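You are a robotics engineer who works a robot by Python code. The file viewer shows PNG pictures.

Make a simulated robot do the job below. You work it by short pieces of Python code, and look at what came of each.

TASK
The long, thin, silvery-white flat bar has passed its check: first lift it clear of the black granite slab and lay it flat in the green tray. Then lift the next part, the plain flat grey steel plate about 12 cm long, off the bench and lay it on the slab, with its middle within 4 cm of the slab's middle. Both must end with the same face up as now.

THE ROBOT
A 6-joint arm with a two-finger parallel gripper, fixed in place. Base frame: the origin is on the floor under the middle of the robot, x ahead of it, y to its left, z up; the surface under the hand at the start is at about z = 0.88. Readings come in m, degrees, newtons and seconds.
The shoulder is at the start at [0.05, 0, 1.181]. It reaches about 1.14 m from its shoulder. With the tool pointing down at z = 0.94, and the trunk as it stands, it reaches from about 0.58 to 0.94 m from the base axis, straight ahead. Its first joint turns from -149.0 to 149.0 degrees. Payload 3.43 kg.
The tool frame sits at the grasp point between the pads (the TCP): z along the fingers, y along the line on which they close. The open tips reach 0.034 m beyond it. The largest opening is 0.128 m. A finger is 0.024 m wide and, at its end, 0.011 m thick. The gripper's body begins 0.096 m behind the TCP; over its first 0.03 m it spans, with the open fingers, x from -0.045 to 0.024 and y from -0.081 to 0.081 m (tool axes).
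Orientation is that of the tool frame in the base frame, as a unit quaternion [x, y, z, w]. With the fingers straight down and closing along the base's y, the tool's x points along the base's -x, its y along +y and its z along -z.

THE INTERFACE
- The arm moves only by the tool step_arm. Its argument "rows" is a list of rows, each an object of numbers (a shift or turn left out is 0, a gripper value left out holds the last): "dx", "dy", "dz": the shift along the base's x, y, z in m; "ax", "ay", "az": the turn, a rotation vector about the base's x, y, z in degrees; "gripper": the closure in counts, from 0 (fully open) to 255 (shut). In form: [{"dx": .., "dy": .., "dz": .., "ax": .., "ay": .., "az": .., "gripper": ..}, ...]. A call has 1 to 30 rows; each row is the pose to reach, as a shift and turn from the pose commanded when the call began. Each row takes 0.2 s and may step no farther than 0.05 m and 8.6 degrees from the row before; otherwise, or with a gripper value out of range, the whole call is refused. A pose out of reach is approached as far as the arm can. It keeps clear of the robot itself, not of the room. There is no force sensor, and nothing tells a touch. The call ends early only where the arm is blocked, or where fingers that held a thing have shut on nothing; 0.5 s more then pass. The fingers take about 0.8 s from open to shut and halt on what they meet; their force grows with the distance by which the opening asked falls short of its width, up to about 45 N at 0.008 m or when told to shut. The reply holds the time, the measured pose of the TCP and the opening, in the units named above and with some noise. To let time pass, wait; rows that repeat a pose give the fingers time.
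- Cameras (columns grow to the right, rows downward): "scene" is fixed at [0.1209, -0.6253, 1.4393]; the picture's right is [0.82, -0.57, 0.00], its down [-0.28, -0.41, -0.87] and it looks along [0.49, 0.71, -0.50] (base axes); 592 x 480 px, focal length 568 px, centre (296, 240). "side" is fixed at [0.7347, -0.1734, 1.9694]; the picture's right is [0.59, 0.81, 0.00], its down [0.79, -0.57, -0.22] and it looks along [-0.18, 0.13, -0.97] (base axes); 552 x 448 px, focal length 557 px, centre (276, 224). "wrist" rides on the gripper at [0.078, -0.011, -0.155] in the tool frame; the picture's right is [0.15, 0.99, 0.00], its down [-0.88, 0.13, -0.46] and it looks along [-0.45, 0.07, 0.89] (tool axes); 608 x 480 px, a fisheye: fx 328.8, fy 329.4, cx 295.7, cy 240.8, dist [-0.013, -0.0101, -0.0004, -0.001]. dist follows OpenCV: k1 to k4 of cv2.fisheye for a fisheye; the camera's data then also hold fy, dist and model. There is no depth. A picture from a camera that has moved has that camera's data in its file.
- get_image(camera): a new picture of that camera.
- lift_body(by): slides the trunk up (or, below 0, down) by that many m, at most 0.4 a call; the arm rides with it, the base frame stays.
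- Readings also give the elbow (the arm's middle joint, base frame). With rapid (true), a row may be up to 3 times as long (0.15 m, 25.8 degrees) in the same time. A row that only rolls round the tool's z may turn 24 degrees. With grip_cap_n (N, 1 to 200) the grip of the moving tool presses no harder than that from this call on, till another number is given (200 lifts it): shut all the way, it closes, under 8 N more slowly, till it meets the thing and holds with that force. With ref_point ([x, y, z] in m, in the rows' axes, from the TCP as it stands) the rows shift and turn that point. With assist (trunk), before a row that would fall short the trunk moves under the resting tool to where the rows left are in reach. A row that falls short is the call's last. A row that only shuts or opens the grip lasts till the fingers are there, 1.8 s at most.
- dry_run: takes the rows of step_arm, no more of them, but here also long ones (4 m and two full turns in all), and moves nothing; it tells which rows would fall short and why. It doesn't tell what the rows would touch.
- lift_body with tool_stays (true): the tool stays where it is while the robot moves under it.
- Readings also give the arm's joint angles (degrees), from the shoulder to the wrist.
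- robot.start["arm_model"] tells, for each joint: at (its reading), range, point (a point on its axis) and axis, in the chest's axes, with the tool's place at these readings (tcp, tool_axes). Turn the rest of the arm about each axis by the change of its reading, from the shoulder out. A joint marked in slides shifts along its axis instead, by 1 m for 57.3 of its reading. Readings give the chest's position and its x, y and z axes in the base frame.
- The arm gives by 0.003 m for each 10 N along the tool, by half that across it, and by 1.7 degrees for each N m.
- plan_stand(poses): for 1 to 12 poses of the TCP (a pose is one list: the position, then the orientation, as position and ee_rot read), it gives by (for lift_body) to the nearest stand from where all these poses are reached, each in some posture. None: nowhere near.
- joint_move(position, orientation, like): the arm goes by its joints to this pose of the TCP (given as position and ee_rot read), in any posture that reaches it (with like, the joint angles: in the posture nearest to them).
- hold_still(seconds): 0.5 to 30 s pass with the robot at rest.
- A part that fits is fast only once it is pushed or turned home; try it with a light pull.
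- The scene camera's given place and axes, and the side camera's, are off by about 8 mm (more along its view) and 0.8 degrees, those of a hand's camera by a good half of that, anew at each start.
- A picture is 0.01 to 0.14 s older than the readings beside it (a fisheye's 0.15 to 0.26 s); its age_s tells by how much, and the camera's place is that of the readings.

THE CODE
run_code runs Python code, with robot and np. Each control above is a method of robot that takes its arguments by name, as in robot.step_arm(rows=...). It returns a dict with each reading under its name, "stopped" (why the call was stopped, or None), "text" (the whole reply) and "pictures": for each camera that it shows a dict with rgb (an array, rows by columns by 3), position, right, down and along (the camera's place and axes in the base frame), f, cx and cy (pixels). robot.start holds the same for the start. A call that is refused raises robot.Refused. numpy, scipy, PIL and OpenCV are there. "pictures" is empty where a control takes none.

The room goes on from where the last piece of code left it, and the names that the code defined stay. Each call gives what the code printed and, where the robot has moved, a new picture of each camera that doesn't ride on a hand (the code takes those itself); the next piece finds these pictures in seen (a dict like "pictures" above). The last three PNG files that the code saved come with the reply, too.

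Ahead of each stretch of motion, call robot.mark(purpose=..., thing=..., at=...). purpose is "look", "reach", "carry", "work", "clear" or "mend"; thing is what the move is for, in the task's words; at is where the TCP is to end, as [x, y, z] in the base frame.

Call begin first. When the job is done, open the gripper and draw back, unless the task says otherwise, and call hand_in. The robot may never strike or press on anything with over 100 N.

Request:
begin()

```text
The code runs in /workdir/runs/start0.
time: 0.0
position: [0.6875, 0.4518, 1.145]
ee_rot: [0.0, 1.0, 0.0, 0.001]
grip_width: 0.1281
joint angles: [-35.3, 105.1, 0.0, 16.5, 0.0, -105.1, 35.3]
elbow: [0.6114, 0.3945, 1.3664]
trunk travel left (down, up): [-0.656, 0.054]
chest position: [0.0006, -0.0008, 1.182]
chest axes: [[1.0, -0.0002, 0.0001], [0.0002, 1.0, -0.0001], [-0.0001, 0.0001, 1.0]]
at 0 s; pictures: scene, side
```

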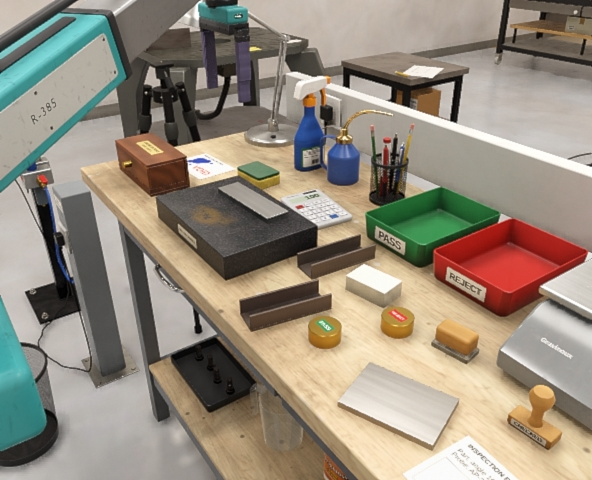

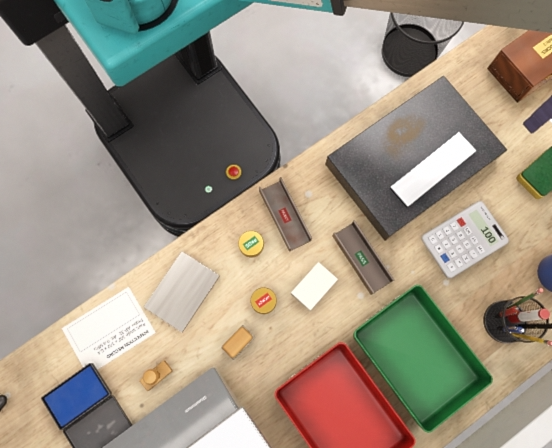

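```python
from PIL import Image
import cv2
print(robot.start.keys())
print(robot.start['text'])
print(robot.start['arm_model'])
P0=robot.start['pictures']
for k,v in P0.items():
    print(k,{a:b for a,b in v.items() if a!='rgb'})
def save(p,name,box=None,s=2):
    im=Image.fromarray(p['rgb'] if isinstance(p,dict) else p)
    if box: im=im.crop(box)
    im=im.resize((int(im.width*s),int(im.height*s)),Image.BICUBIC); im.save(name)
w=robot.get_image(camera='wrist')
W0=w['pictures']['wrist']
print({a:b for a,b in W0.items() if a!='rgb'})
save(P0['scene'],'a.png');save(P0['side'],'b.png');save(W0,'c.png')
```

```text
dict_keys(['stopped', 'text', 'time', 'position', 'ee_rot', 'grip_width', 'joint angles', 'elbow', 'trunk travel left (down, up)', 'chest position', 'chest axes', 'pictures', 'arm_model'])
time: 0.0
position: [0.6875, 0.4518, 1.145]
ee_rot: [0.0, 1.0, 0.0, 0.001]
grip_width: 0.1281
joint angles: [-35.3, 105.1, 0.0, 16.5, 0.0, -105.1, 35.3]
elbow: [0.6114, 0.3945, 1.3664]
trunk travel left (down, up): [-0.656, 0.054]
chest position: [0.0006, -0.0008, 1.182]
chest axes: [[1.0, -0.0002, 0.0001], [0.0002, 1.0, -0.0001], [-0.0001, 0.0001, 1.0]]
{'at': [-35.27, 105.07, 0.0, 16.52, 0.0, -105.07, 35.28], 'range': [[-147.0, 147.0], [38.0, 138.0], [0.0, 0.0], [0.0, 22.0], [-164.0, 164.0], [-115.0, 115.0], [-172.0, 172.0]], 'point': [[0.0501, -0.0001, -0.1298], [0.0501, -0.0001, 0.0002], [0.3654, 0.223, 0.1041], [0.6084, 0.3949, 0.1843], [0.6084, 0.3949, 0.1843], [0.6873, 0.4506, 0.2103], [0.6873, 0.4506, 0.1453]], 'axis': [[-0.0001, 0.0001, -1.0], [0.5775, -0.8164, -0.0001], [0.0, 0.0, 0.0], [0.7883, 0.5576, 0.26], [0.7883, 0.5576, 0.26], [0.5775, -0.8164, -0.0001], [-0.0001, 0.0, -1.0]], 'slides': [False, False, False, True, False, False, False], 'tcp': [0.6873, 0.4506,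 -0.0357], 'tool_axes': [[-1.0, 0.0002, 0.0001], [0.0002, 1.0, 0.0], [-0.0001, 0.0, -1.0]]}
scene {'position': array([ 0.1209, -0.6253,  1.4393]), 'right': array([ 0.8226, -0.5687,  0.    ]), 'down': array([-0.2817, -0.4074, -0.8687]), 'along': array([ 0.494 ,  0.7146, -0.4953]), 'f': 567.7, 'cx': 296.0, 'cy': 240.0, 'age_s': 0.105}
wrist {'position': array([0.6107, 0.4388, 1.2996]), 'right': array([-0.1439,  0.9896, -0.0015]), 'down': array([0.881 , 0.1288, 0.4554]), 'along': array([ 0.4508,  0.0643, -0.8903]), 'f': 328.8, 'cx': 295.7, 'cy': 240.8, 'fy': 329.4, 'dist': array([-0.013 , -0.0101, -0.0004, -0.001 ]), 'model': 'fisheye', 'age_s': 0.201}
side {'position': array([ 0.7347, -0.1734,  1.9694]), 'right': array([0.5865, 0.81  , 0.    ]), 'down': array([ 0.7892, -0.5715, -0.2247]), 'along': array([-0.182 ,  0.1318, -0.9744]), 'f': 556.6, 'cx': 276.0, 'cy': 224.0, 'age_s': 0.139}
{'position': array([0.6107, 0.4388, 1.2996]), 'right': array([-0.1439,  0.9896, -0.0015]), 'down': array([0.881 , 0.1288, 0.4554]), 'along': array([ 0.4508,  0.0643, -0.8903]), 'f': 328.8, 'cx': 295.7, 'cy': 240.8, 'fy': 329.4, 'dist': array([-0.013 , -0.0101, -0.0004, -0.001 ]), 'model': 'fisheye', 'age_s': 0.201}
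at 0 s; pictures: a.png, b.png, c.png
```

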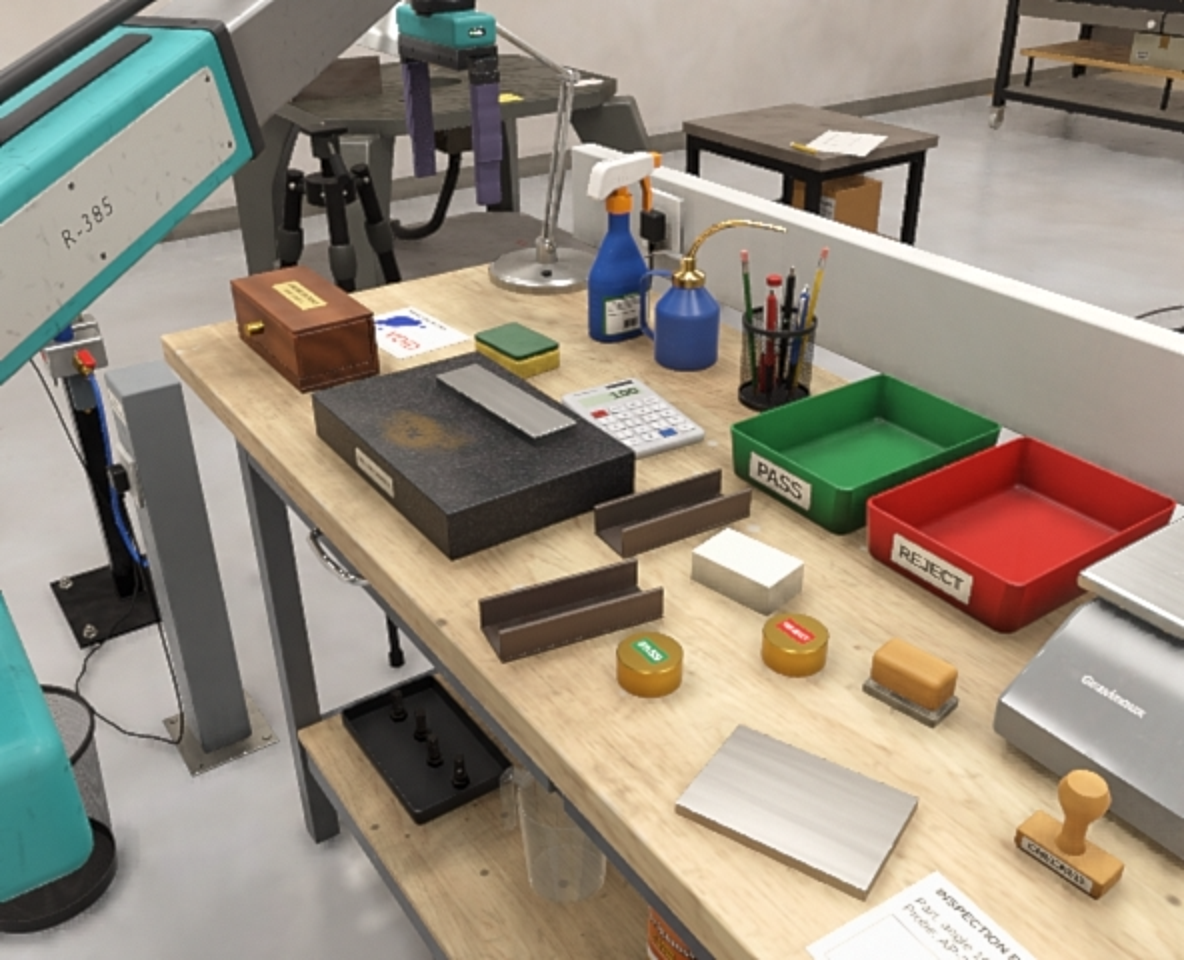

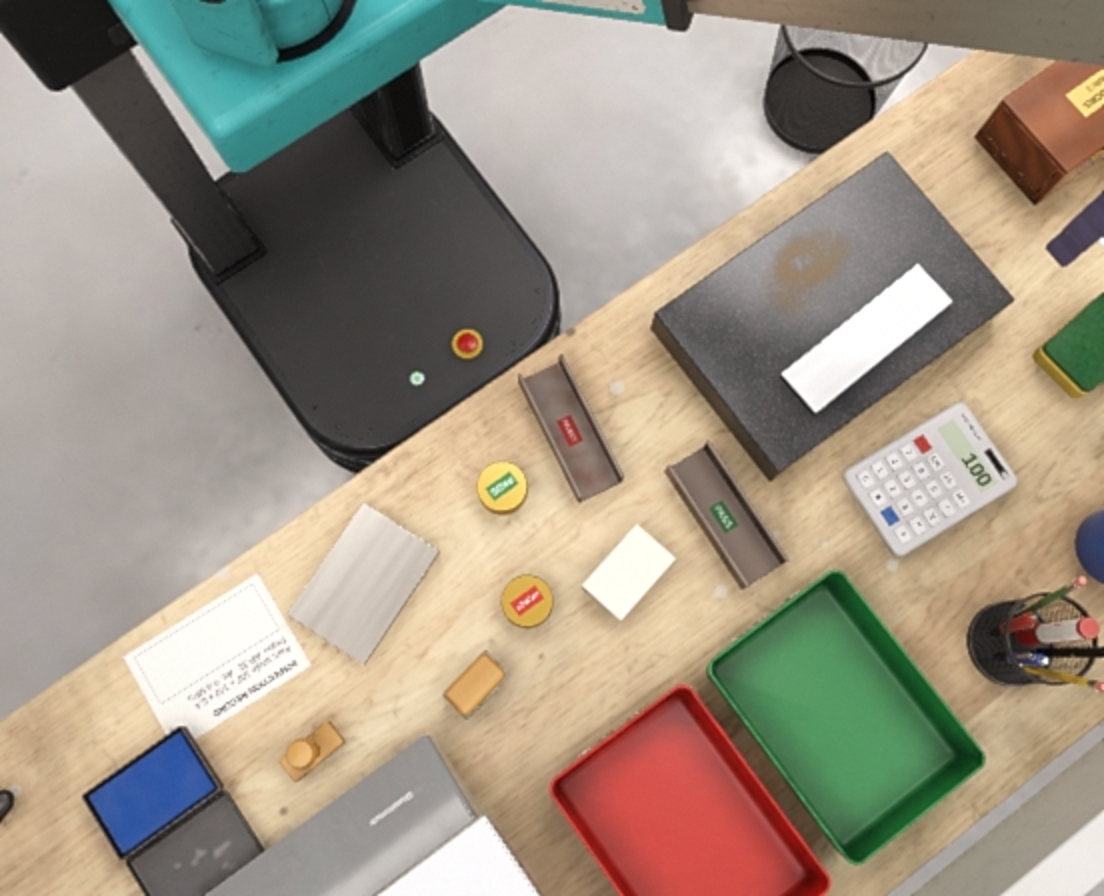

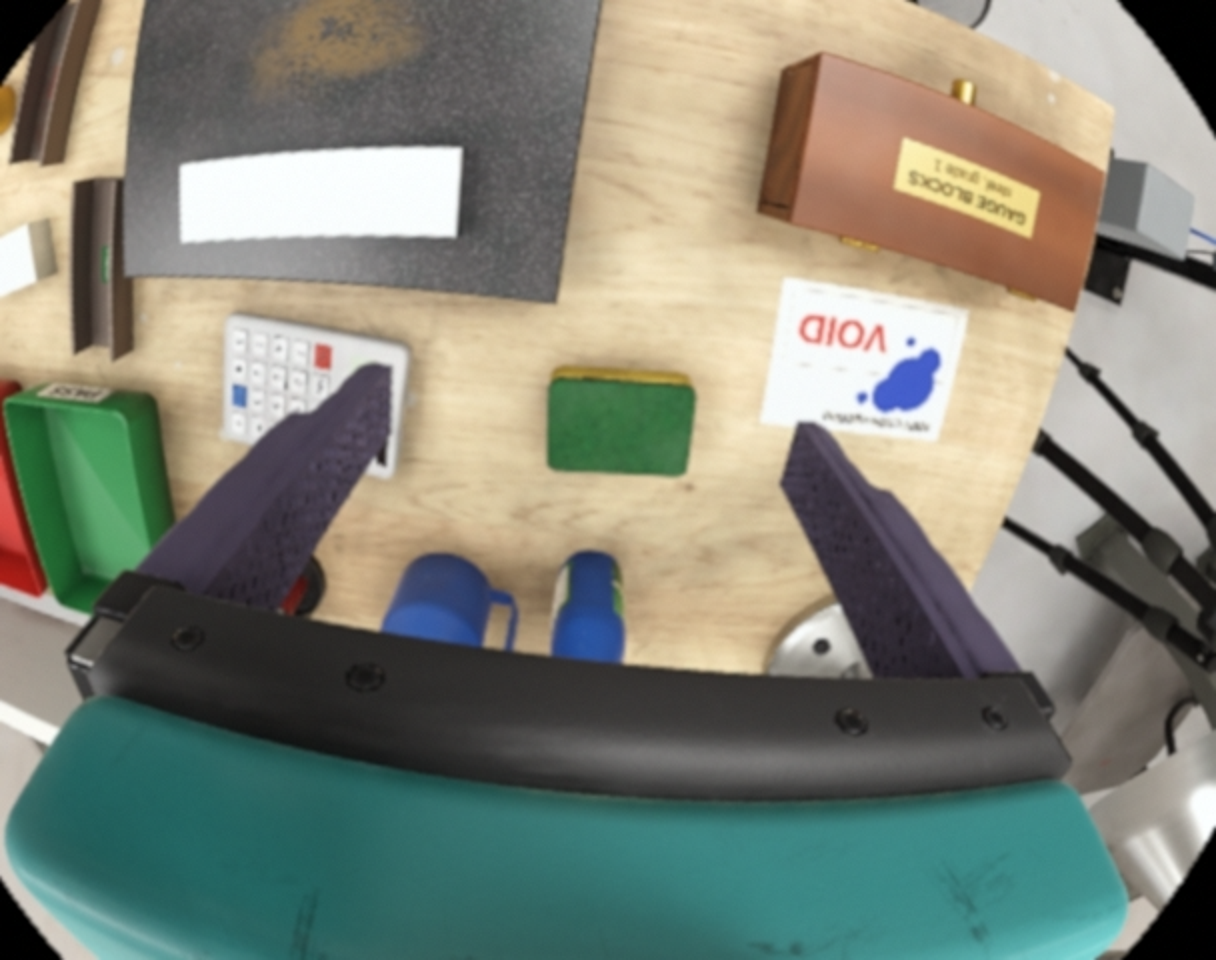

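```python
def avg(cam,n=8):
    ps=[robot.get_image(camera=cam)['pictures'][cam] for i in range(n)]
    p=dict(ps[-1]); p['f32']=np.mean([q['rgb'].astype(np.float32) for q in ps],0); p['rgb']=p['f32'].round().astype(np.uint8)
    for k in ['position','right','down','along']:
        p[k]=np.mean([q[k] for q in ps],0)
    return p
SC=avg('scene');SI=avg('side');W0=avg('wrist')
print(W0['position'],W0['along'])
from PIL import ImageDraw
def zoom(p,name,box,s=6,step=10,pts=None):
    im=Image.fromarray(p['rgb']).crop(box); im=im.resize((im.width*s,im.height*s),Image.BICUBIC)
    d=ImageDraw.Draw(im)
    for x in range((box[0]//step+1)*step,box[2],step):
        X=(x-box[0]+.5)*s; d.line([X,0,X,6],fill='red'); d.text((X-8,8),str(x),fill='red')
    for y in range((box[1]//step+1)*step,box[3],step):
        Y=(y-box[1]+.5)*s; d.line([0,Y,6,Y],fill='red'); d.text((8,Y-5),str(y),fill='red')
    if pts is not None:
        for (x,y) in pts:
            X=(x-box[0]+.5)*s;Y=(y-box[1]+.5)*s; d.ellipse([X-2,Y-2,X+2,Y+2],outline='magenta')
    im.save(name)
zoom(SC,'a.png',(145,165,330,290));zoom(SI,'b.png',(315,65,520,250),5);zoom(W0,'c.png',(50,0,320,170),4)
```

```text
[0.6107 0.4388 1.2996] [ 0.4508  0.0643 -0.8903]
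at 0 s; pictures: a.png, b.png, c.png
```

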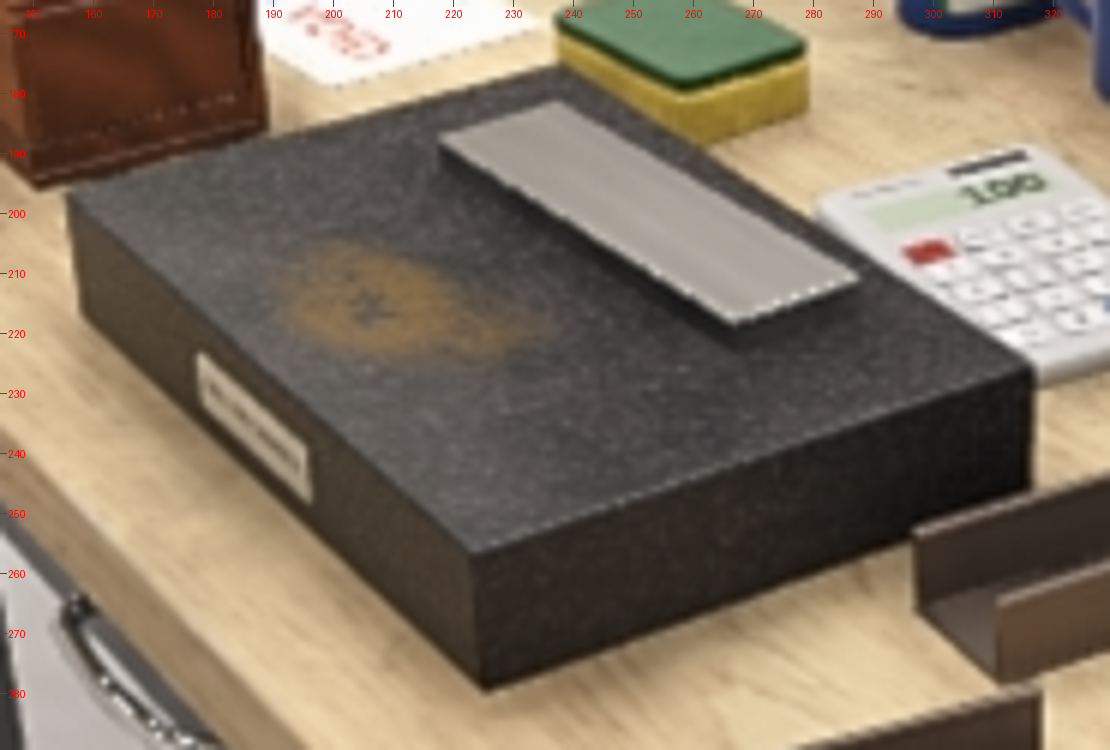

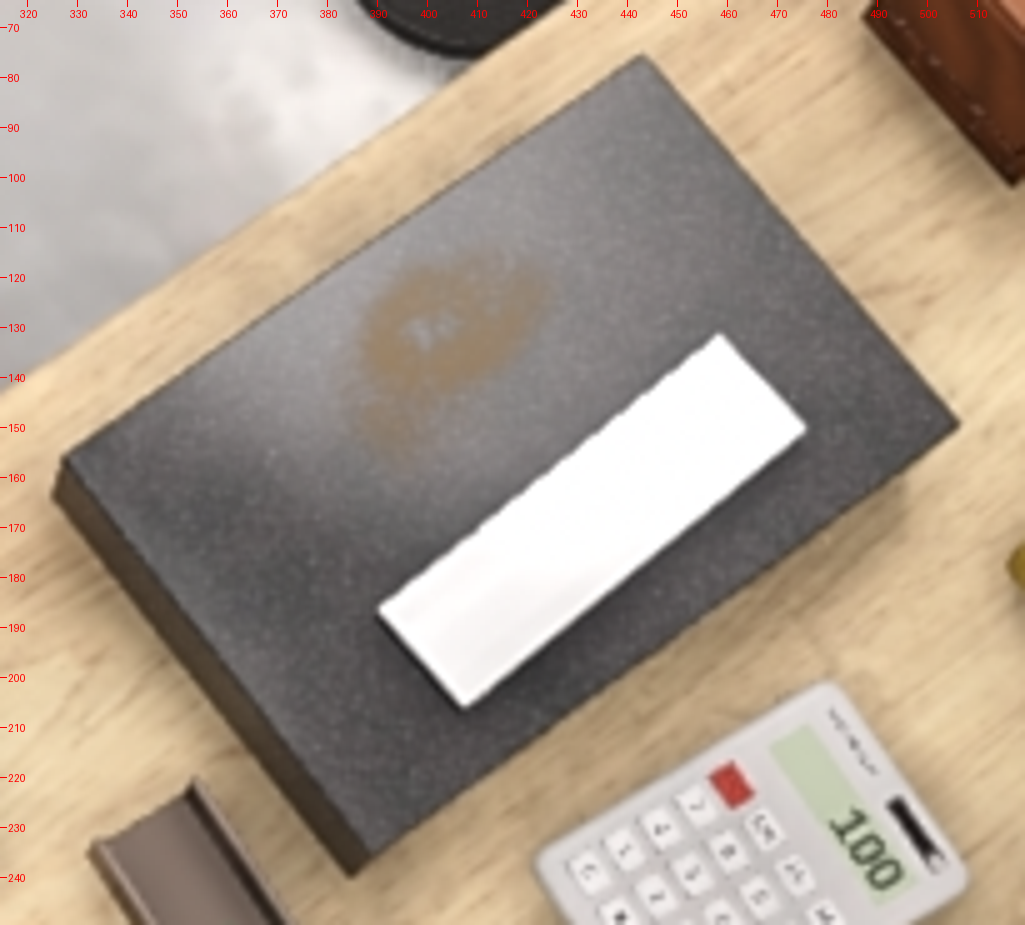

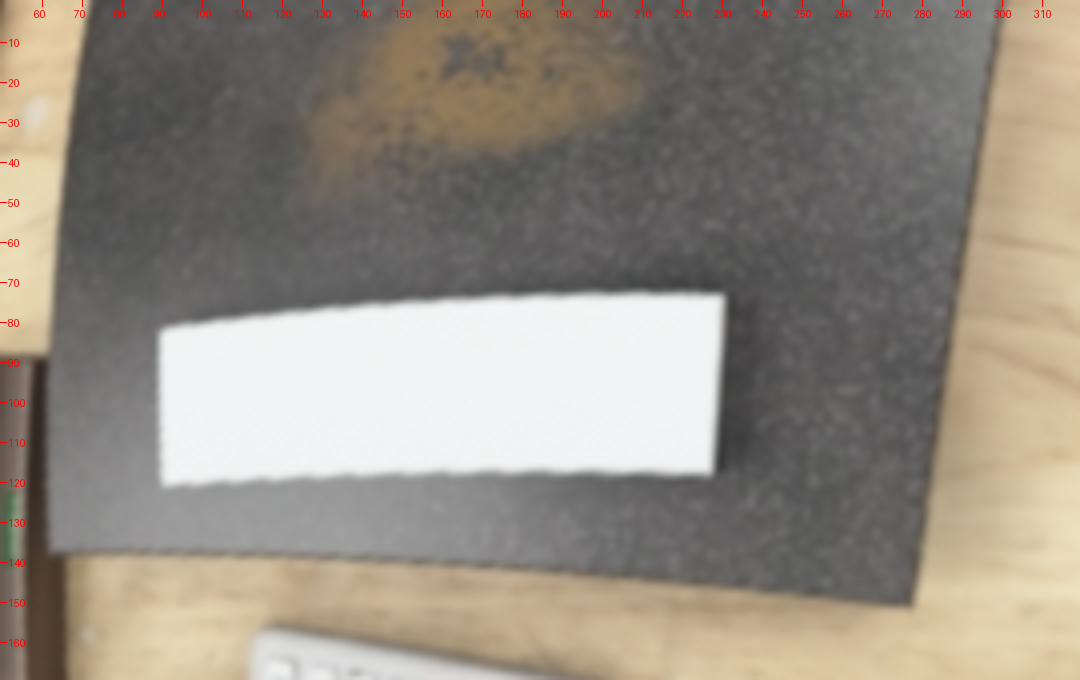

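```python
zoom(SC,'a.png',(325,345,475,460),7);zoom(SI,'b.png',(130,235,240,345),8);zoom(SC,'c.png',(355,175,510,275),7)
```

```text
at 0 s; pictures: a.png, b.png, c.png
```

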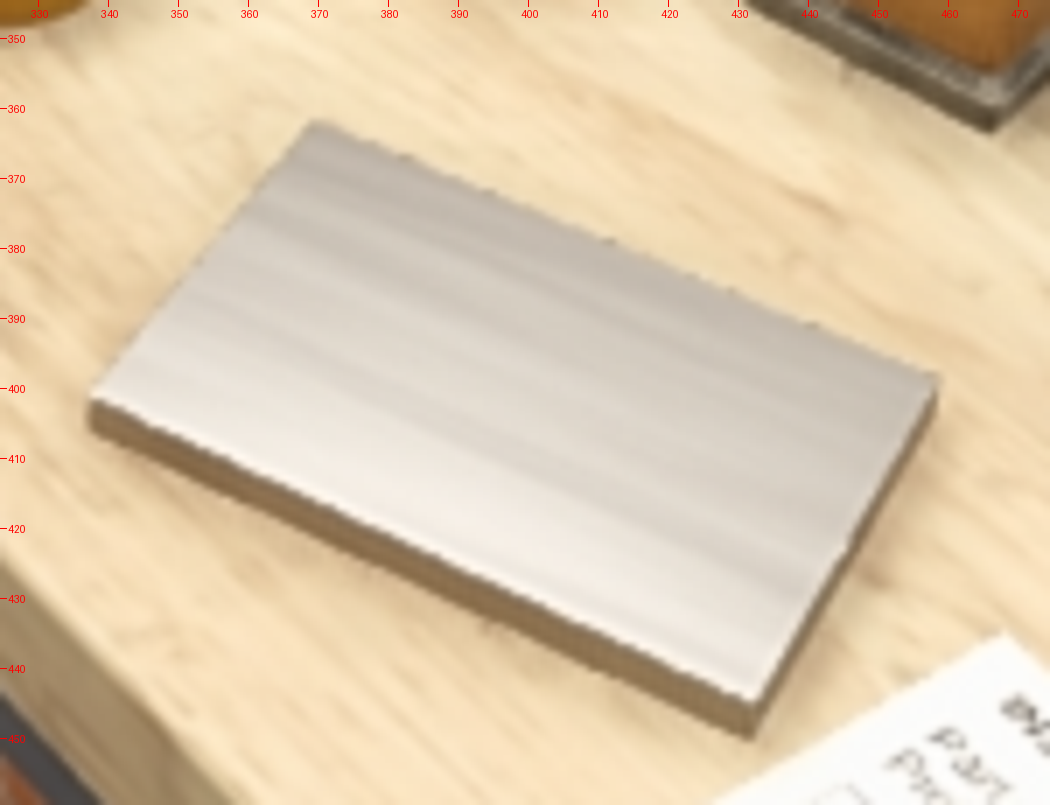

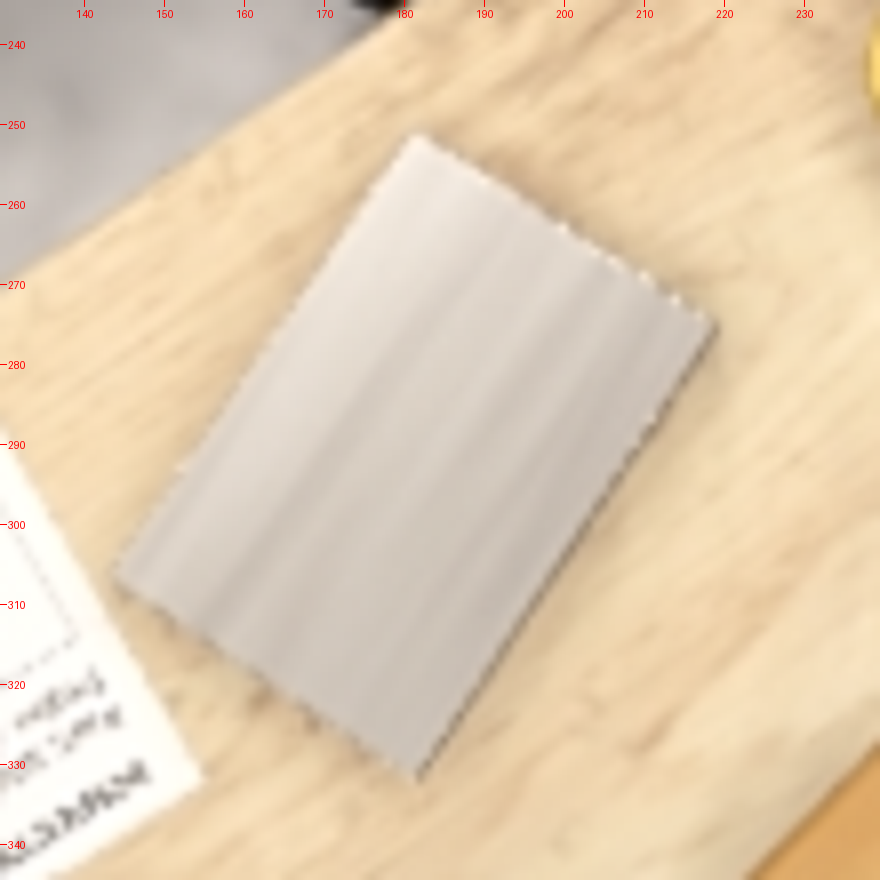

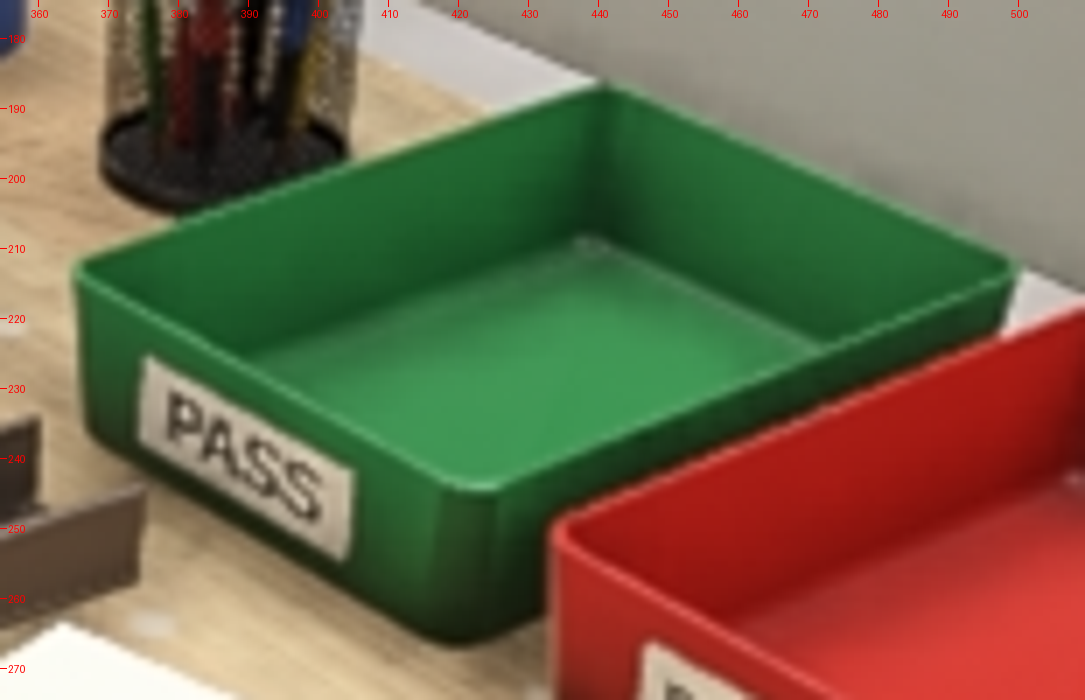

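```python
zoom(SI,'a.png',(345,275,505,440),6)
q=dict(SC); q['rgb']=(255*(SC['f32']/255)**0.5).astype(np.uint8)
zoom(q,'b.png',(210,175,295,230),13,5)
zoom(W0,'c.png',(0,80,220,320),4)
```

```text
at 0 s; pictures: a.png, b.png, c.png
```

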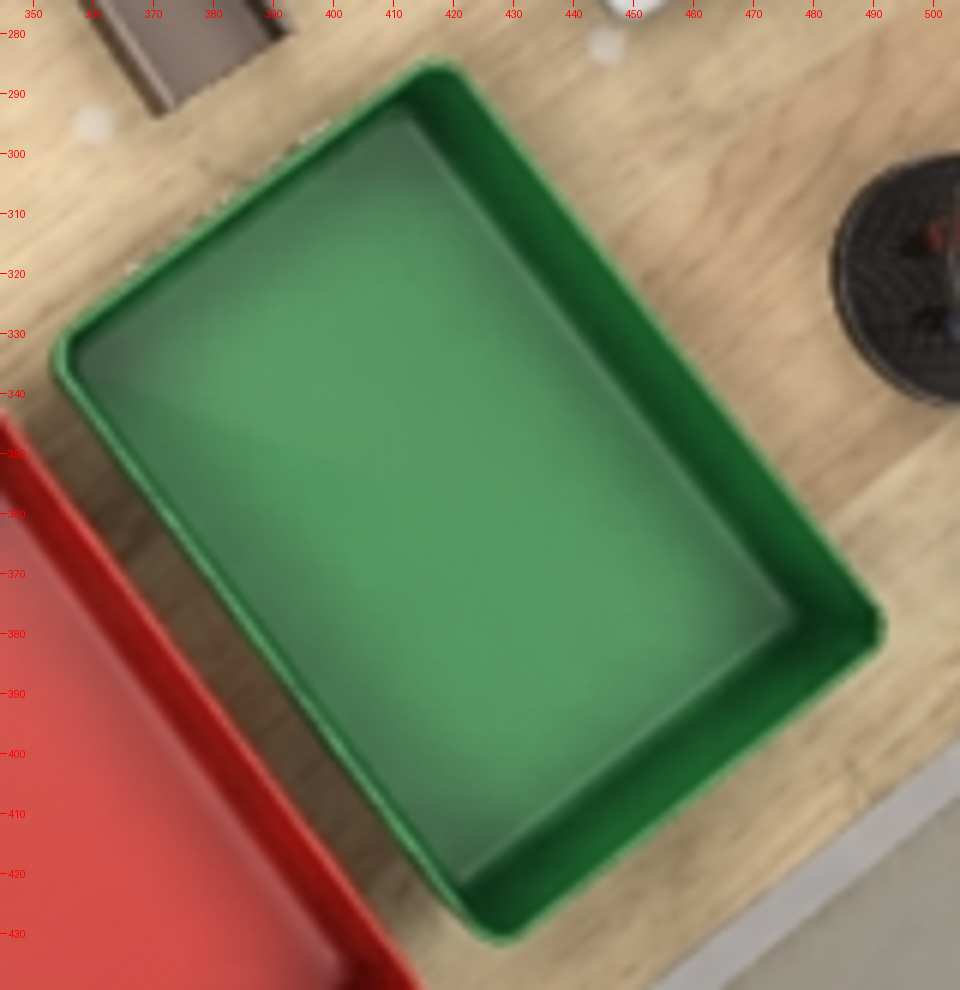

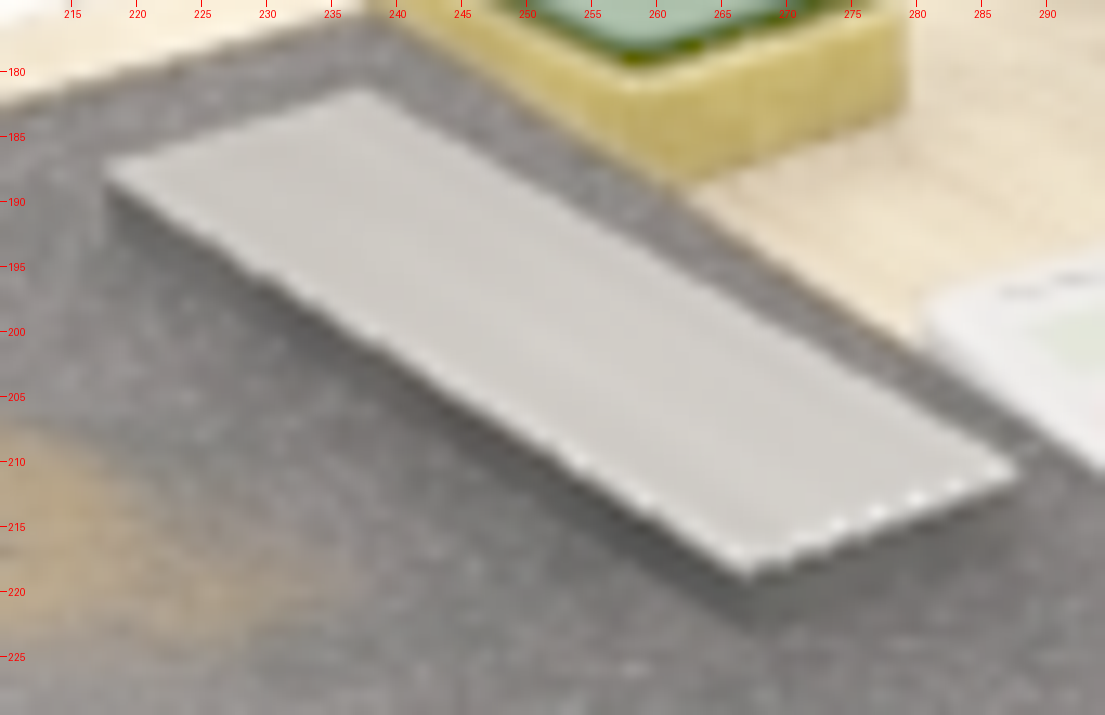

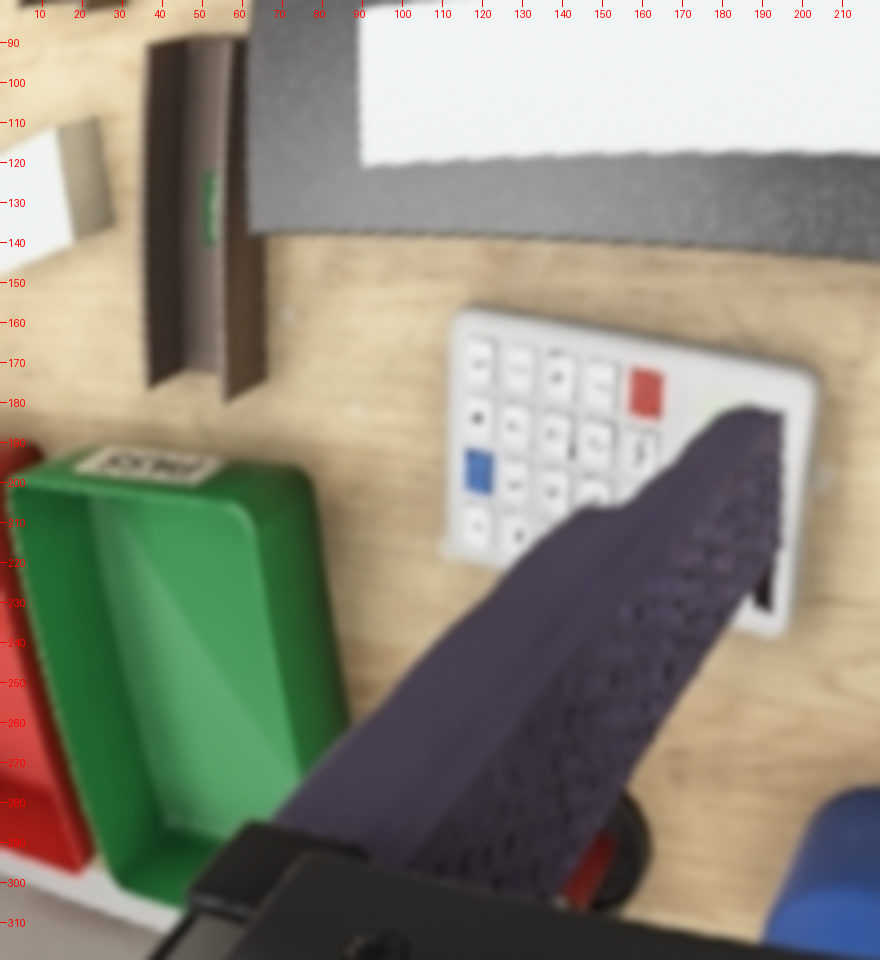

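```python
from scipy.spatial.transform import Rotation as Rot
from scipy.optimize import least_squares
def camR(p):
    M=np.array([p['right'],p['down'],p['along']]).T
    u,s,vt=np.linalg.svd(M); return u@vt
def corr(p,c):
    R=camR(p); return np.array(p['position'])+R@c[:3], R@Rot.from_rotvec(c[3:]).as_matrix()
def proj(p,X,c=np.zeros(6)):
    o,R=corr(p,c); q=(np.atleast_2d(X)-o)@R
    if p.get('model')=='fisheye':
        r=np.hypot(q[:,0],q[:,1]); th=np.arctan2(r,q[:,2]); k=p['dist']
        td=th*(1+k[0]*th**2+k[1]*th**4+k[2]*th**6+k[3]*th**8)
        return np.c_[p['cx']+p['f']*td*q[:,0]/r,p['cy']+p['fy']*td*q[:,1]/r]
    return np.c_[p['cx']+p['f']*q[:,0]/q[:,2],p['cy']+p['f']*q[:,1]/q[:,2]]
def ray(p,uv,c=np.zeros(6)):
    o,R=corr(p,c)
    if p.get('model')=='fisheye':
        x=(uv[0]-p['cx'])/p['f'];y=(uv[1]-p['cy'])/p['fy'];td=np.hypot(x,y);th=td;k=p['dist']
        for i in range(20): th=td/(1+k[0]*th**2+k[1]*th**4+k[2]*th**6+k[3]*th**8)
        d=np.array([np.sin(th)*x/td,np.sin(th)*y/td,np.cos(th)])
    else: d=np.array([(uv[0]-p['cx'])/p['f'],(uv[1]-p['cy'])/p['f'],1])
    return o,R@d/np.linalg.norm(d)
def onz(p,uv,z,c=np.zeros(6)):
    o,d=ray(p,uv,c); return o+d*(z-o[2])/d[2]
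V={'sc':(SC,0),'si':(SI,1),'w0':(W0,2)}
OBS={'sc':dict(A=(155.5,196.5),B=(224.2,257),C=(317.2,225.7),D=(237.5,175.3),A_=(158.2,217.2),B_=(225.5,279.8),a=(217.3,187.4),b=(266.8,219.1),c=(288.3,211),d=(237.2,181),b_=(267,223.1),p1=(337.1,401.2),p2=(369.5,361.4),p3=(458.9,398.4),p4=(432.2,445.1),p1_=(337.2,406.2),p4_=(431.9,450.5),Tpaper=(468.2,434.5),Tspot=(376.2,263.8),red=(299.2,206.5),blue=(333.8,216)),
'si':dict(A=(443.1,75.1),B=(327.1,155.9),C=(388.5,236.9),D=(506.7,149.3),B_=(324.9,163.5),C_=(384.9,240.3),a=(458.3,131.1),b=(390.1,186.1),c=(407.3,206.3),d=(475.9,150.1),p1=(181.4,250.9),p2=(219.1,274.5),p3=(181.1,331.9),p4=(143.25,306.75),Tpaper=(155.4,332.25),Tspot=(360,295.2),red=(460.7,221.5),blue=(444.7,257.6)),
'w0':dict(a=(230.75,73),b=(89.5,81.75),c=(90,121.25),d=(228,118.25),C=(61.75,137.75),D=(277.75,151.25),red=(161,177.75),blue=(119.25,197.25))}
def tri(n,C=np.zeros((3,6))):
    A=np.zeros((3,3));b=np.zeros(3);k=0
    for v in OBS:
        if n in OBS[v]:
            o,d=ray(V[v][0],OBS[v][n],C[V[v][1]]);M=np.eye(3)-np.outer(d,d);A+=M;b+=M@o;k+=1
    return np.linalg.solve(A,b) if k>1 else None
for n in OBS['si']: print(n,tri(n))
zoom(SC,'a.png',(185,0,275,115),8);zoom(W0,'b.png',(360,190,470,290),8);zoom(SI,'c.png',(500,80,552,150),10)
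```

```text
A [0.48940215 0.42451082 0.93234034]
B [0.49019549 0.12746165 0.93367296]
C [0.68870962 0.12779485 0.93074447]
D [0.68700626 0.42744786 0.92982898]
B_ [0.48955215 0.12751608 0.88710005]
C_ None
a [0.6038038  0.36671185 0.9439249 ]
b [0.61367364 0.18698448 0.94335941]
c [0.66416562 0.18937859 0.94397502]
d [0.65384456 0.36930495 0.94471163]
p1 [ 0.46959172 -0.21154904  0.89115392]
p2 [ 0.55238802 -0.17875155  0.89325838]
p3 [ 0.60022317 -0.29954768  0.8944572 ]
p4 [ 0.51771689 -0.33193066  0.89254134]
Tpaper [ 0.57095664 -0.34120731  0.88518013]
Tspot [0.7441868  0.02060325 0.88448205]
red [0.74717214 0.27259961 0.89625416]
blue [0.78472848 0.20128557 0.89218023]
at 0 s; pictures: a.png, b.png, c.png
```

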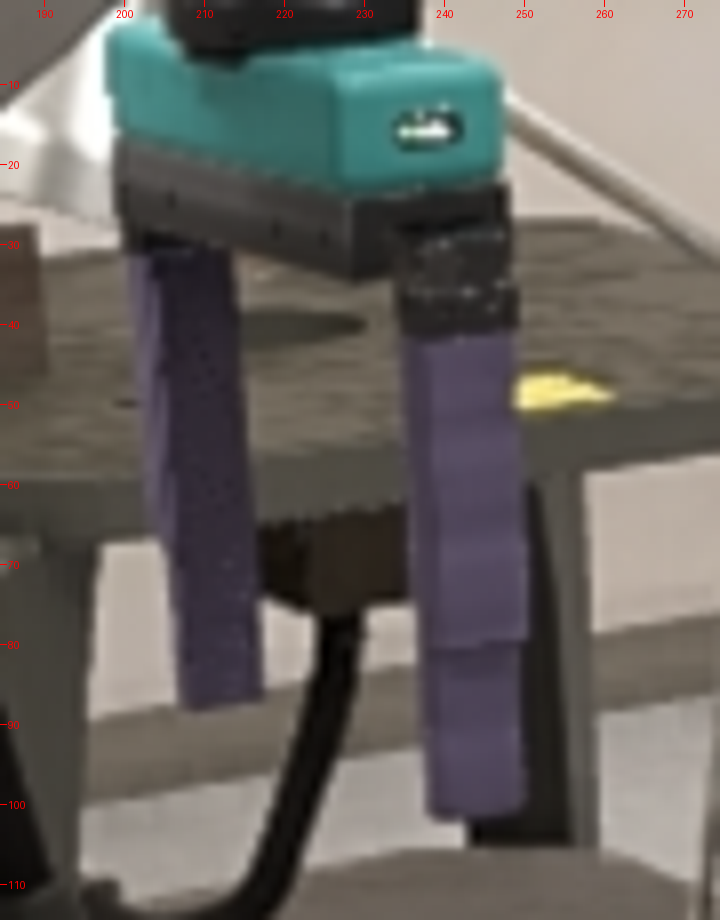

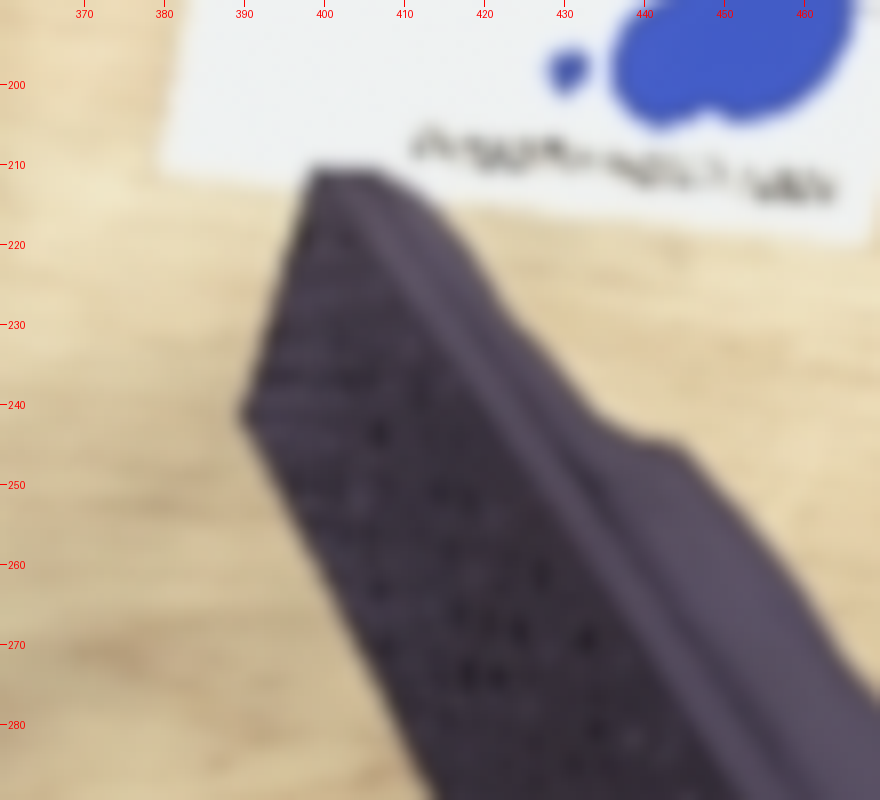

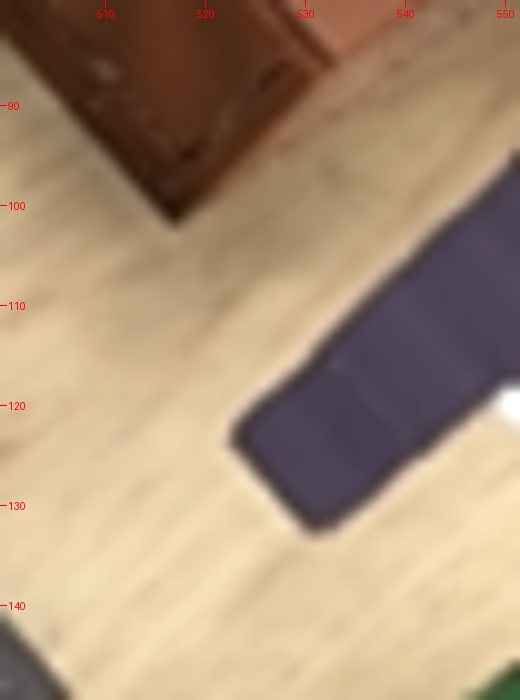

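```python
def T_of(r): return np.array(r['position']),Rot.from_quat(r['ee_rot']).as_matrix()
p0,R0=T_of(robot.start)
# the pose implied by the wrist camera's data
print('cam in tool',R0.T@(W0['position']-p0), R0.T@camR(W0))
p0m=np.array([0.6877,0.4508,1.1455])
KN=[('w0',p0m+R0@[.012,.064,.034],(398.25,210.4),2.0),('w0',p0m+R0@[-.012,.064,.034],(389.25,241.1),2.0),
('w0',p0m+R0@[.012,-.064,.034],(195.25,182.5),2.0),('w0',p0m+R0@[-.012,-.064,.034],(194.75,216.5),2.0),
('sc',p0m+R0@[0,.064,.034],(212.6,87.8),1.0),('sc',p0m+R0@[0,-.072,.034],(244.5,101.7),1.0),('si',p0m+R0@[0,-.072,.034],(526.5,128.5),1.5)]
for v,X,uv,s in KN: print(v,proj(V[v][0],X),uv)
def rect(r,names,z1,z0):
    x,y,a,L,Wd=r; u=np.array([-np.sin(a),np.cos(a)]);w=np.array([np.cos(a),np.sin(a)]);o={}
    for n,(sw,sl) in zip(names,[(-1,1),(-1,-1),(1,-1),(1,1)]):
        q=np.array([x,y])+w*sw*Wd/2+u*sl*L/2;o[n]=np.r_[q,z1];o[n+'_']=np.r_[q,z0]
    return o
def BA(verbose=True):
    names=sorted({n for v in OBS for n in OBS[v]})
    base=np.array([.883,.047,.01,.008, .588,.277,0,.3,.2, .634,.278,.05,.18,.05, .535,-.255,.38,.13,.09])
    def model(b):
        zt,hs,hb,hp=b[:4];o={}
        o.update(rect(b[4:9],'ABCD',zt+hs,zt));o.update(rect(b[9:14],'abcd',zt+hs+hb,zt+hs));o.update(rect(b[14:19],['p1','p4','p3','p2'],zt+hp,zt));return o
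    free=[n for n in names if n not in model(base)]
    wv=[v for v in V if v[0]=='w']
    x0=np.r_[base,np.zeros(18),np.zeros(6*len(wv)),np.concatenate([tri(n) for n in free])]
    def un(x):
        C=x[19:37].reshape(3,6);E=dict(zip(wv,x[37:37+6*len(wv)].reshape(-1,6)));M=model(x[:19]);M.update(dict(zip(free,x[37+6*len(wv):].reshape(-1,3))))
        CV={v:C[V[v][1]]+E.get(v,0) for v in V};return C,E,M,CV
    def res(x,show=False):
        C,E,M,CV=un(x);r=[]
        for v in OBS:
            ns=list(OBS[v]);e=proj(V[v][0],np.array([M[n] for n in ns]),CV[v])-np.array([OBS[v][n] for n in ns]);r+=list(e.ravel()/.5)
            if show: print(v,{n:tuple(k.round(1).tolist()) for n,k in zip(ns,e)})
        for v,X,uv,s in KN:
            e=proj(V[v][0],X,CV[v])[0]-uv;r+=list(e/s)
            if show: print('kn',v,e.round(1))
        for i in range(3):
            k=1 if i<2 else .55; r+=list(C[i]/(k*np.array([.005,.005,.008,.009,.009,.009])))
        for v in E: r+=list(E[v]/np.array([.0006]*3+[.0015]*3))
        for n in free:
            if n[0]=='T': r.append((M[n][2]-x[0])/.0005)
            if n[0]=='S': r.append((M[n][2]-x[0]-x[1])/.0002)
        return np.array(r)
    s=least_squares(res,x0,x_scale=.01);sd=np.sqrt(np.diag(np.linalg.inv(s.jac.T@s.jac)))
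    cov=np.linalg.inv(s.jac.T@s.jac)
    if verbose: res(s.x,True)
    np.set_printoptions(precision=4,suppress=True,linewidth=150)
    print('cost',s.cost,'z',s.x[:4],sd[:4],'slab top',s.x[0]+s.x[1],np.sqrt(cov[:2,:2].sum()));print('slab',s.x[4:9],sd[4:9]);print('bar',s.x[9:14],sd[9:14]);print('plate',s.x[14:19],sd[14:19])
    C,E,M,CV=un(s.x);print(C);return s.x,C,M,CV
X,C,M,CV=BA()
```

```text
cam in tool [ 0.07649065 -0.013      -0.15475329] [[ 0.14392379 -0.88184894 -0.44903051]
 [ 0.98958808  0.12879047  0.06425293]
 [ 0.00116947 -0.45360277  0.89120321]]
w0 [[399.42552241 211.63632398]] (398.25, 210.4)
w0 [[389.88343514 244.72742598]] (389.25, 241.1)
w0 [[197.13398043 183.65333909]] (195.25, 182.5)
w0 [[196.13302266 219.17299375]] (194.75, 216.5)
sc [[213.78700418  86.72831049]] (212.6, 87.8)
sc [[244.75129533 101.00483615]] (244.5, 101.7)
si [[530.68918779 127.0094107 ]] (526.5, 128.5)
sc {'A': (-0.3, -0.3), 'B': (-0.3, 0.1), 'C': (-0.2, -0.1), 'D': (0.6, -0.7), 'A_': (-0.1, -0.2), 'B_': (0.2, 1.1), 'a': (-0.1, -0.0), 'b': (0.1, -0.6), 'c': (-0.1, 0.0), 'd': (0.3, 0.4), 'b_': (0.1, 1.3), 'p1': (0.3, -0.2), 'p2': (-0.2, -0.1), 'p3': (-0.1, 0.1), 'p4': (0.4, 0.3), 'p1_': (-0.1, -0.5), 'p4_': (-0.1, -0.2), 'Tpaper': (-0.1, 0.0), 'Tspot': (0.1, -0.7), 'red': (-0.1, 0.2), 'blue': (-0.4, 0.3)}
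si {'A': (-0.1, 0.1), 'B': (-0.1, 0.4), 'C': (0.8, -1.3), 'D': (0.1, -0.1), 'B_': (-0.0, 0.7), 'C_': (-0.4, 0.1), 'a': (0.1, 0.3), 'b': (0.1, 0.4), 'c': (0.3, -0.2), 'd': (0.1, 0.1), 'p1': (-0.5, -0.2), 'p2': (-0.2, 0.4), 'p3': (0.4, -0.1), 'p4': (-0.2, -0.2), 'Tpaper': (0.0, 0.1), 'Tspot': (-0.4, -0.1), 'red': (0.1, -0.2), 'blue': (-0.1, -0.1)}
w0 {'a': (-0.0, -0.1), 'b': (-0.0, -0.2), 'c': (0.1, -0.1), 'd': (0.2, -0.0), 'C': (0.1, -0.1), 'D': (-0.2, 0.1), 'red': (-0.1, 0.1), 'blue': (-0.1, 0.4)}
kn w0 [-0.3 -1.2]
kn w0 [-0.7  1.1]
kn w0 [ 1.2 -1.1]
kn w0 [0.8 0.3]
kn sc [ 1.  -0.6]
kn sc [ 0.2 -0.4]
kn si [ 0.2 -1.2]
cost 27.380914434869876 z [0.8842 0.0486 0.0125 0.0085] [0.0021 0.0008 0.0006 0.0007] slab top 0.9328269860843874 0.001813334862450705
slab [0.5912 0.2801 0.0015 0.298  0.1978] [0.0011 0.0012 0.0033 0.0014 0.0011]
bar [0.6363 0.2804 0.0545 0.18   0.0503] [0.0011 0.0011 0.0038 0.0009 0.0005]
plate [ 0.5369 -0.2532  0.3814  0.1295  0.09  ] [0.0023 0.0032 0.0046 0.0008 0.0008]
[[ 0.0004  0.0003  0.007   0.0019 -0.0017  0.0037]
 [ 0.0022 -0.0038 -0.0074 -0.0052  0.0014 -0.0007]
 [ 0.0014  0.0005 -0.0009 -0.0052 -0.003   0.    ]]
at 0 s; pictures: none, as the robot has not moved
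```

```python
tsi=[(417.5,283),(352,334),(427.5,433),(493.5,379)];tsc=[(363,213),(421.5,246),(501.5,213),(441,185.5)]
TR=[]
for a,b in zip(tsi,tsc):
    OBS['si']['t']=a;OBS['sc']['t']=b;TR.append(tri('t',C));del OBS['si']['t'],OBS['sc']['t']
TR=np.array(TR);print(TR,TR.mean(0))
print('floor',[onz(SI,u,.887,C[1]) for u in [(411,292),(477,377.5),(420,421.5)]],onz(SC,(439,208),.887,C[0]))
g=robot.get_image(camera='wrist');print(g.keys(),g['text'])
RD=Rot.from_quat([0,1,0,0])
def ori(yaw): return Rot.from_euler('z',yaw,degrees=True)*RD
cmd=np.r_[p0m,0.]
way=[(.636,.280,1.03,-86.9),(.636,.280,.969,-86.9),(.636,.280,1.04,-86.9),(.91,.07,1.03,0),(.91,.07,.922,0),(.91,.07,1.03,0),(.537,-.253,.99,-68),(.537,-.253,.919,-68),(.537,-.253,1.02,-68),(.58,0,1.03,-79),(.591,.28,1.02,-90),(.591,.28,.968,-90)]
print(robot.dry_run(rows=[dict(dx=w[0]-cmd[0],dy=w[1]-cmd[1],dz=w[2]-cmd[2],az=w[3]) for w in way])['text'])
print(robot.plan_stand(poses=[list(w[:3])+list(ori(w[3]).as_quat()) for w in way])['text'])
```

```text
[[ 0.7921  0.1174  0.9351]
 [ 0.794  -0.0386  0.9343]
 [ 1.0098 -0.0372  0.936 ]
 [ 1.0077  0.1173  0.9382]] [0.9009 0.0397 0.9359]
floor [array([0.8015, 0.1088, 0.887 ]), array([1.0004, 0.1084, 0.887 ]), array([ 0.9985, -0.0289,  0.887 ])] [1.0062 0.1126 0.887 ]
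dict_keys(['stopped', 'text', 'taken', 'pictures']) taken
every row is in reach
by: None
at 0 s; pictures: scene, side
```

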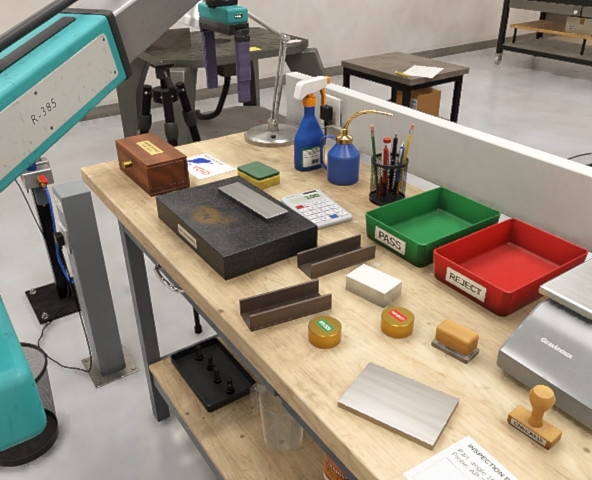

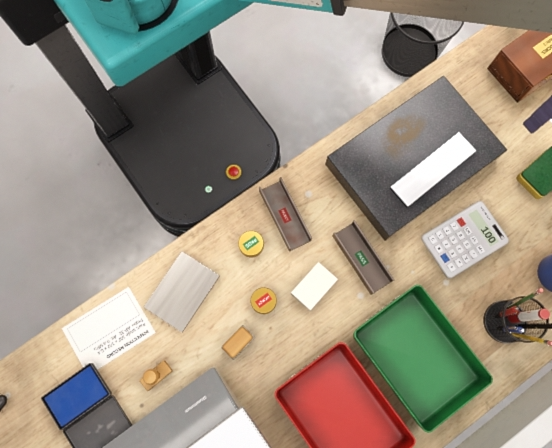

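```python
from scipy.interpolate import BSpline
grip=0
def path(ctrl,n=None,g=None,vmax=.035,amax=7.5,gspan=(0,1)):
    """smooth path from the commanded pose through B-spline control points (x,y,z,yaw)"""
    P=np.array([cmd]+[np.array(c,float) for c in ctrl]);k=min(2,len(P)-1)
    t=np.r_[[0]*k,np.linspace(0,1,len(P)-k+1),[1]*k];Q=BSpline(t,P,k)(np.linspace(0,1,600))
    d=np.diff(Q,axis=0);ds=np.maximum(np.linalg.norm(d[:,:3],axis=1)/vmax,abs(d[:,3])/amax)+1e-9;S=np.r_[0,np.cumsum(ds)]
    if n is None: n=int(np.ceil(S[-1]))+3
    v=np.minimum(1,np.minimum(np.arange(n)+.7,n-np.arange(n)-.5)/3);s=np.cumsum(v)/v.sum()*S[-1]
    pts=np.array([np.interp(s,S,Q[:,i]) for i in range(4)]).T
    rows=[]
    for i,q in enumerate(pts):
        r=dict(dx=float(q[0]-cmd[0]),dy=float(q[1]-cmd[1]),dz=float(q[2]-cmd[2]),az=float(q[3]-cmd[3]))
        if g is not None: r['gripper']=int(round(grip+(g-grip)*np.clip(((i+1)/n-gspan[0])/(gspan[1]-gspan[0]),0,1)))
        rows.append(r)
    return rows,pts
LOG=[]
def run(rows,**kw):
    global cmd,grip,last
    last=robot.step_arm(rows=rows,**kw);r=rows[-1]
    cmd=cmd+np.array([r.get('dx',0),r.get('dy',0),r.get('dz',0),r.get('az',0)])
    for r in rows: grip=r.get('gripper',grip)
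    print(last['text']);print('stopped',last['stopped'],'cmd',cmd);LOG.append((cmd.copy(),last['position'],last['ee_rot']));return last
robot.mark(purpose='reach',thing='silvery-white flat bar',at=[.636,.280,.969])
rows,pts=path([(.6363,.2804,1.09,-86.9),(.6363,.2804,1.015,-86.9)],g=90,gspan=(.1,.8))
print(len(rows));run(rows)
W1=avg('wrist',5);SC1=avg('scene',5);SI1=avg('side',5);r1=last
pp=np.array([M[n] for n in 'abcdABCD'])
print(proj(W1,pp,C[2]),W1['position'])
zoom(W1,'c.png',(0,0,608,480),2,50,proj(W1,pp,C[2]))
```

```text
15
time: 3.4
position: [0.6368, 0.2807, 1.0137]
ee_rot: [0.688, 0.725, -0.002, 0.0]
grip_width: 0.0827
joint angles: [-25.5, 96.9, 0.0, 7.8, 0.0, -97.1, 112.6]
elbow: [0.547, 0.2372, 1.2498]
joints allow a turn about the tool's z of: [60.0, -280.0]
trunk travel left (down, up): [-0.656, 0.054]
chest position: [0.0007, -0.0008, 1.182]
chest axes: [[1.0, -0.0002, 0.0], [0.0002, 1.0, -0.0001], [0.0, 0.0001, 1.0]]
stopped None cmd [  0.6363   0.2804   1.015  -86.9   ]
[[275.0637  61.6455]
 [249.4963 289.4267]
 [308.1861 296.7227]
 [350.6449  73.3084]
 [143.7916 -20.5226]
 [128.318  303.4227]
 [318.1463 339.7155]
 [408.8845  14.8874]] [0.6225 0.3569 1.1683]
at 3 s; pictures: scene, side, c.png
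```

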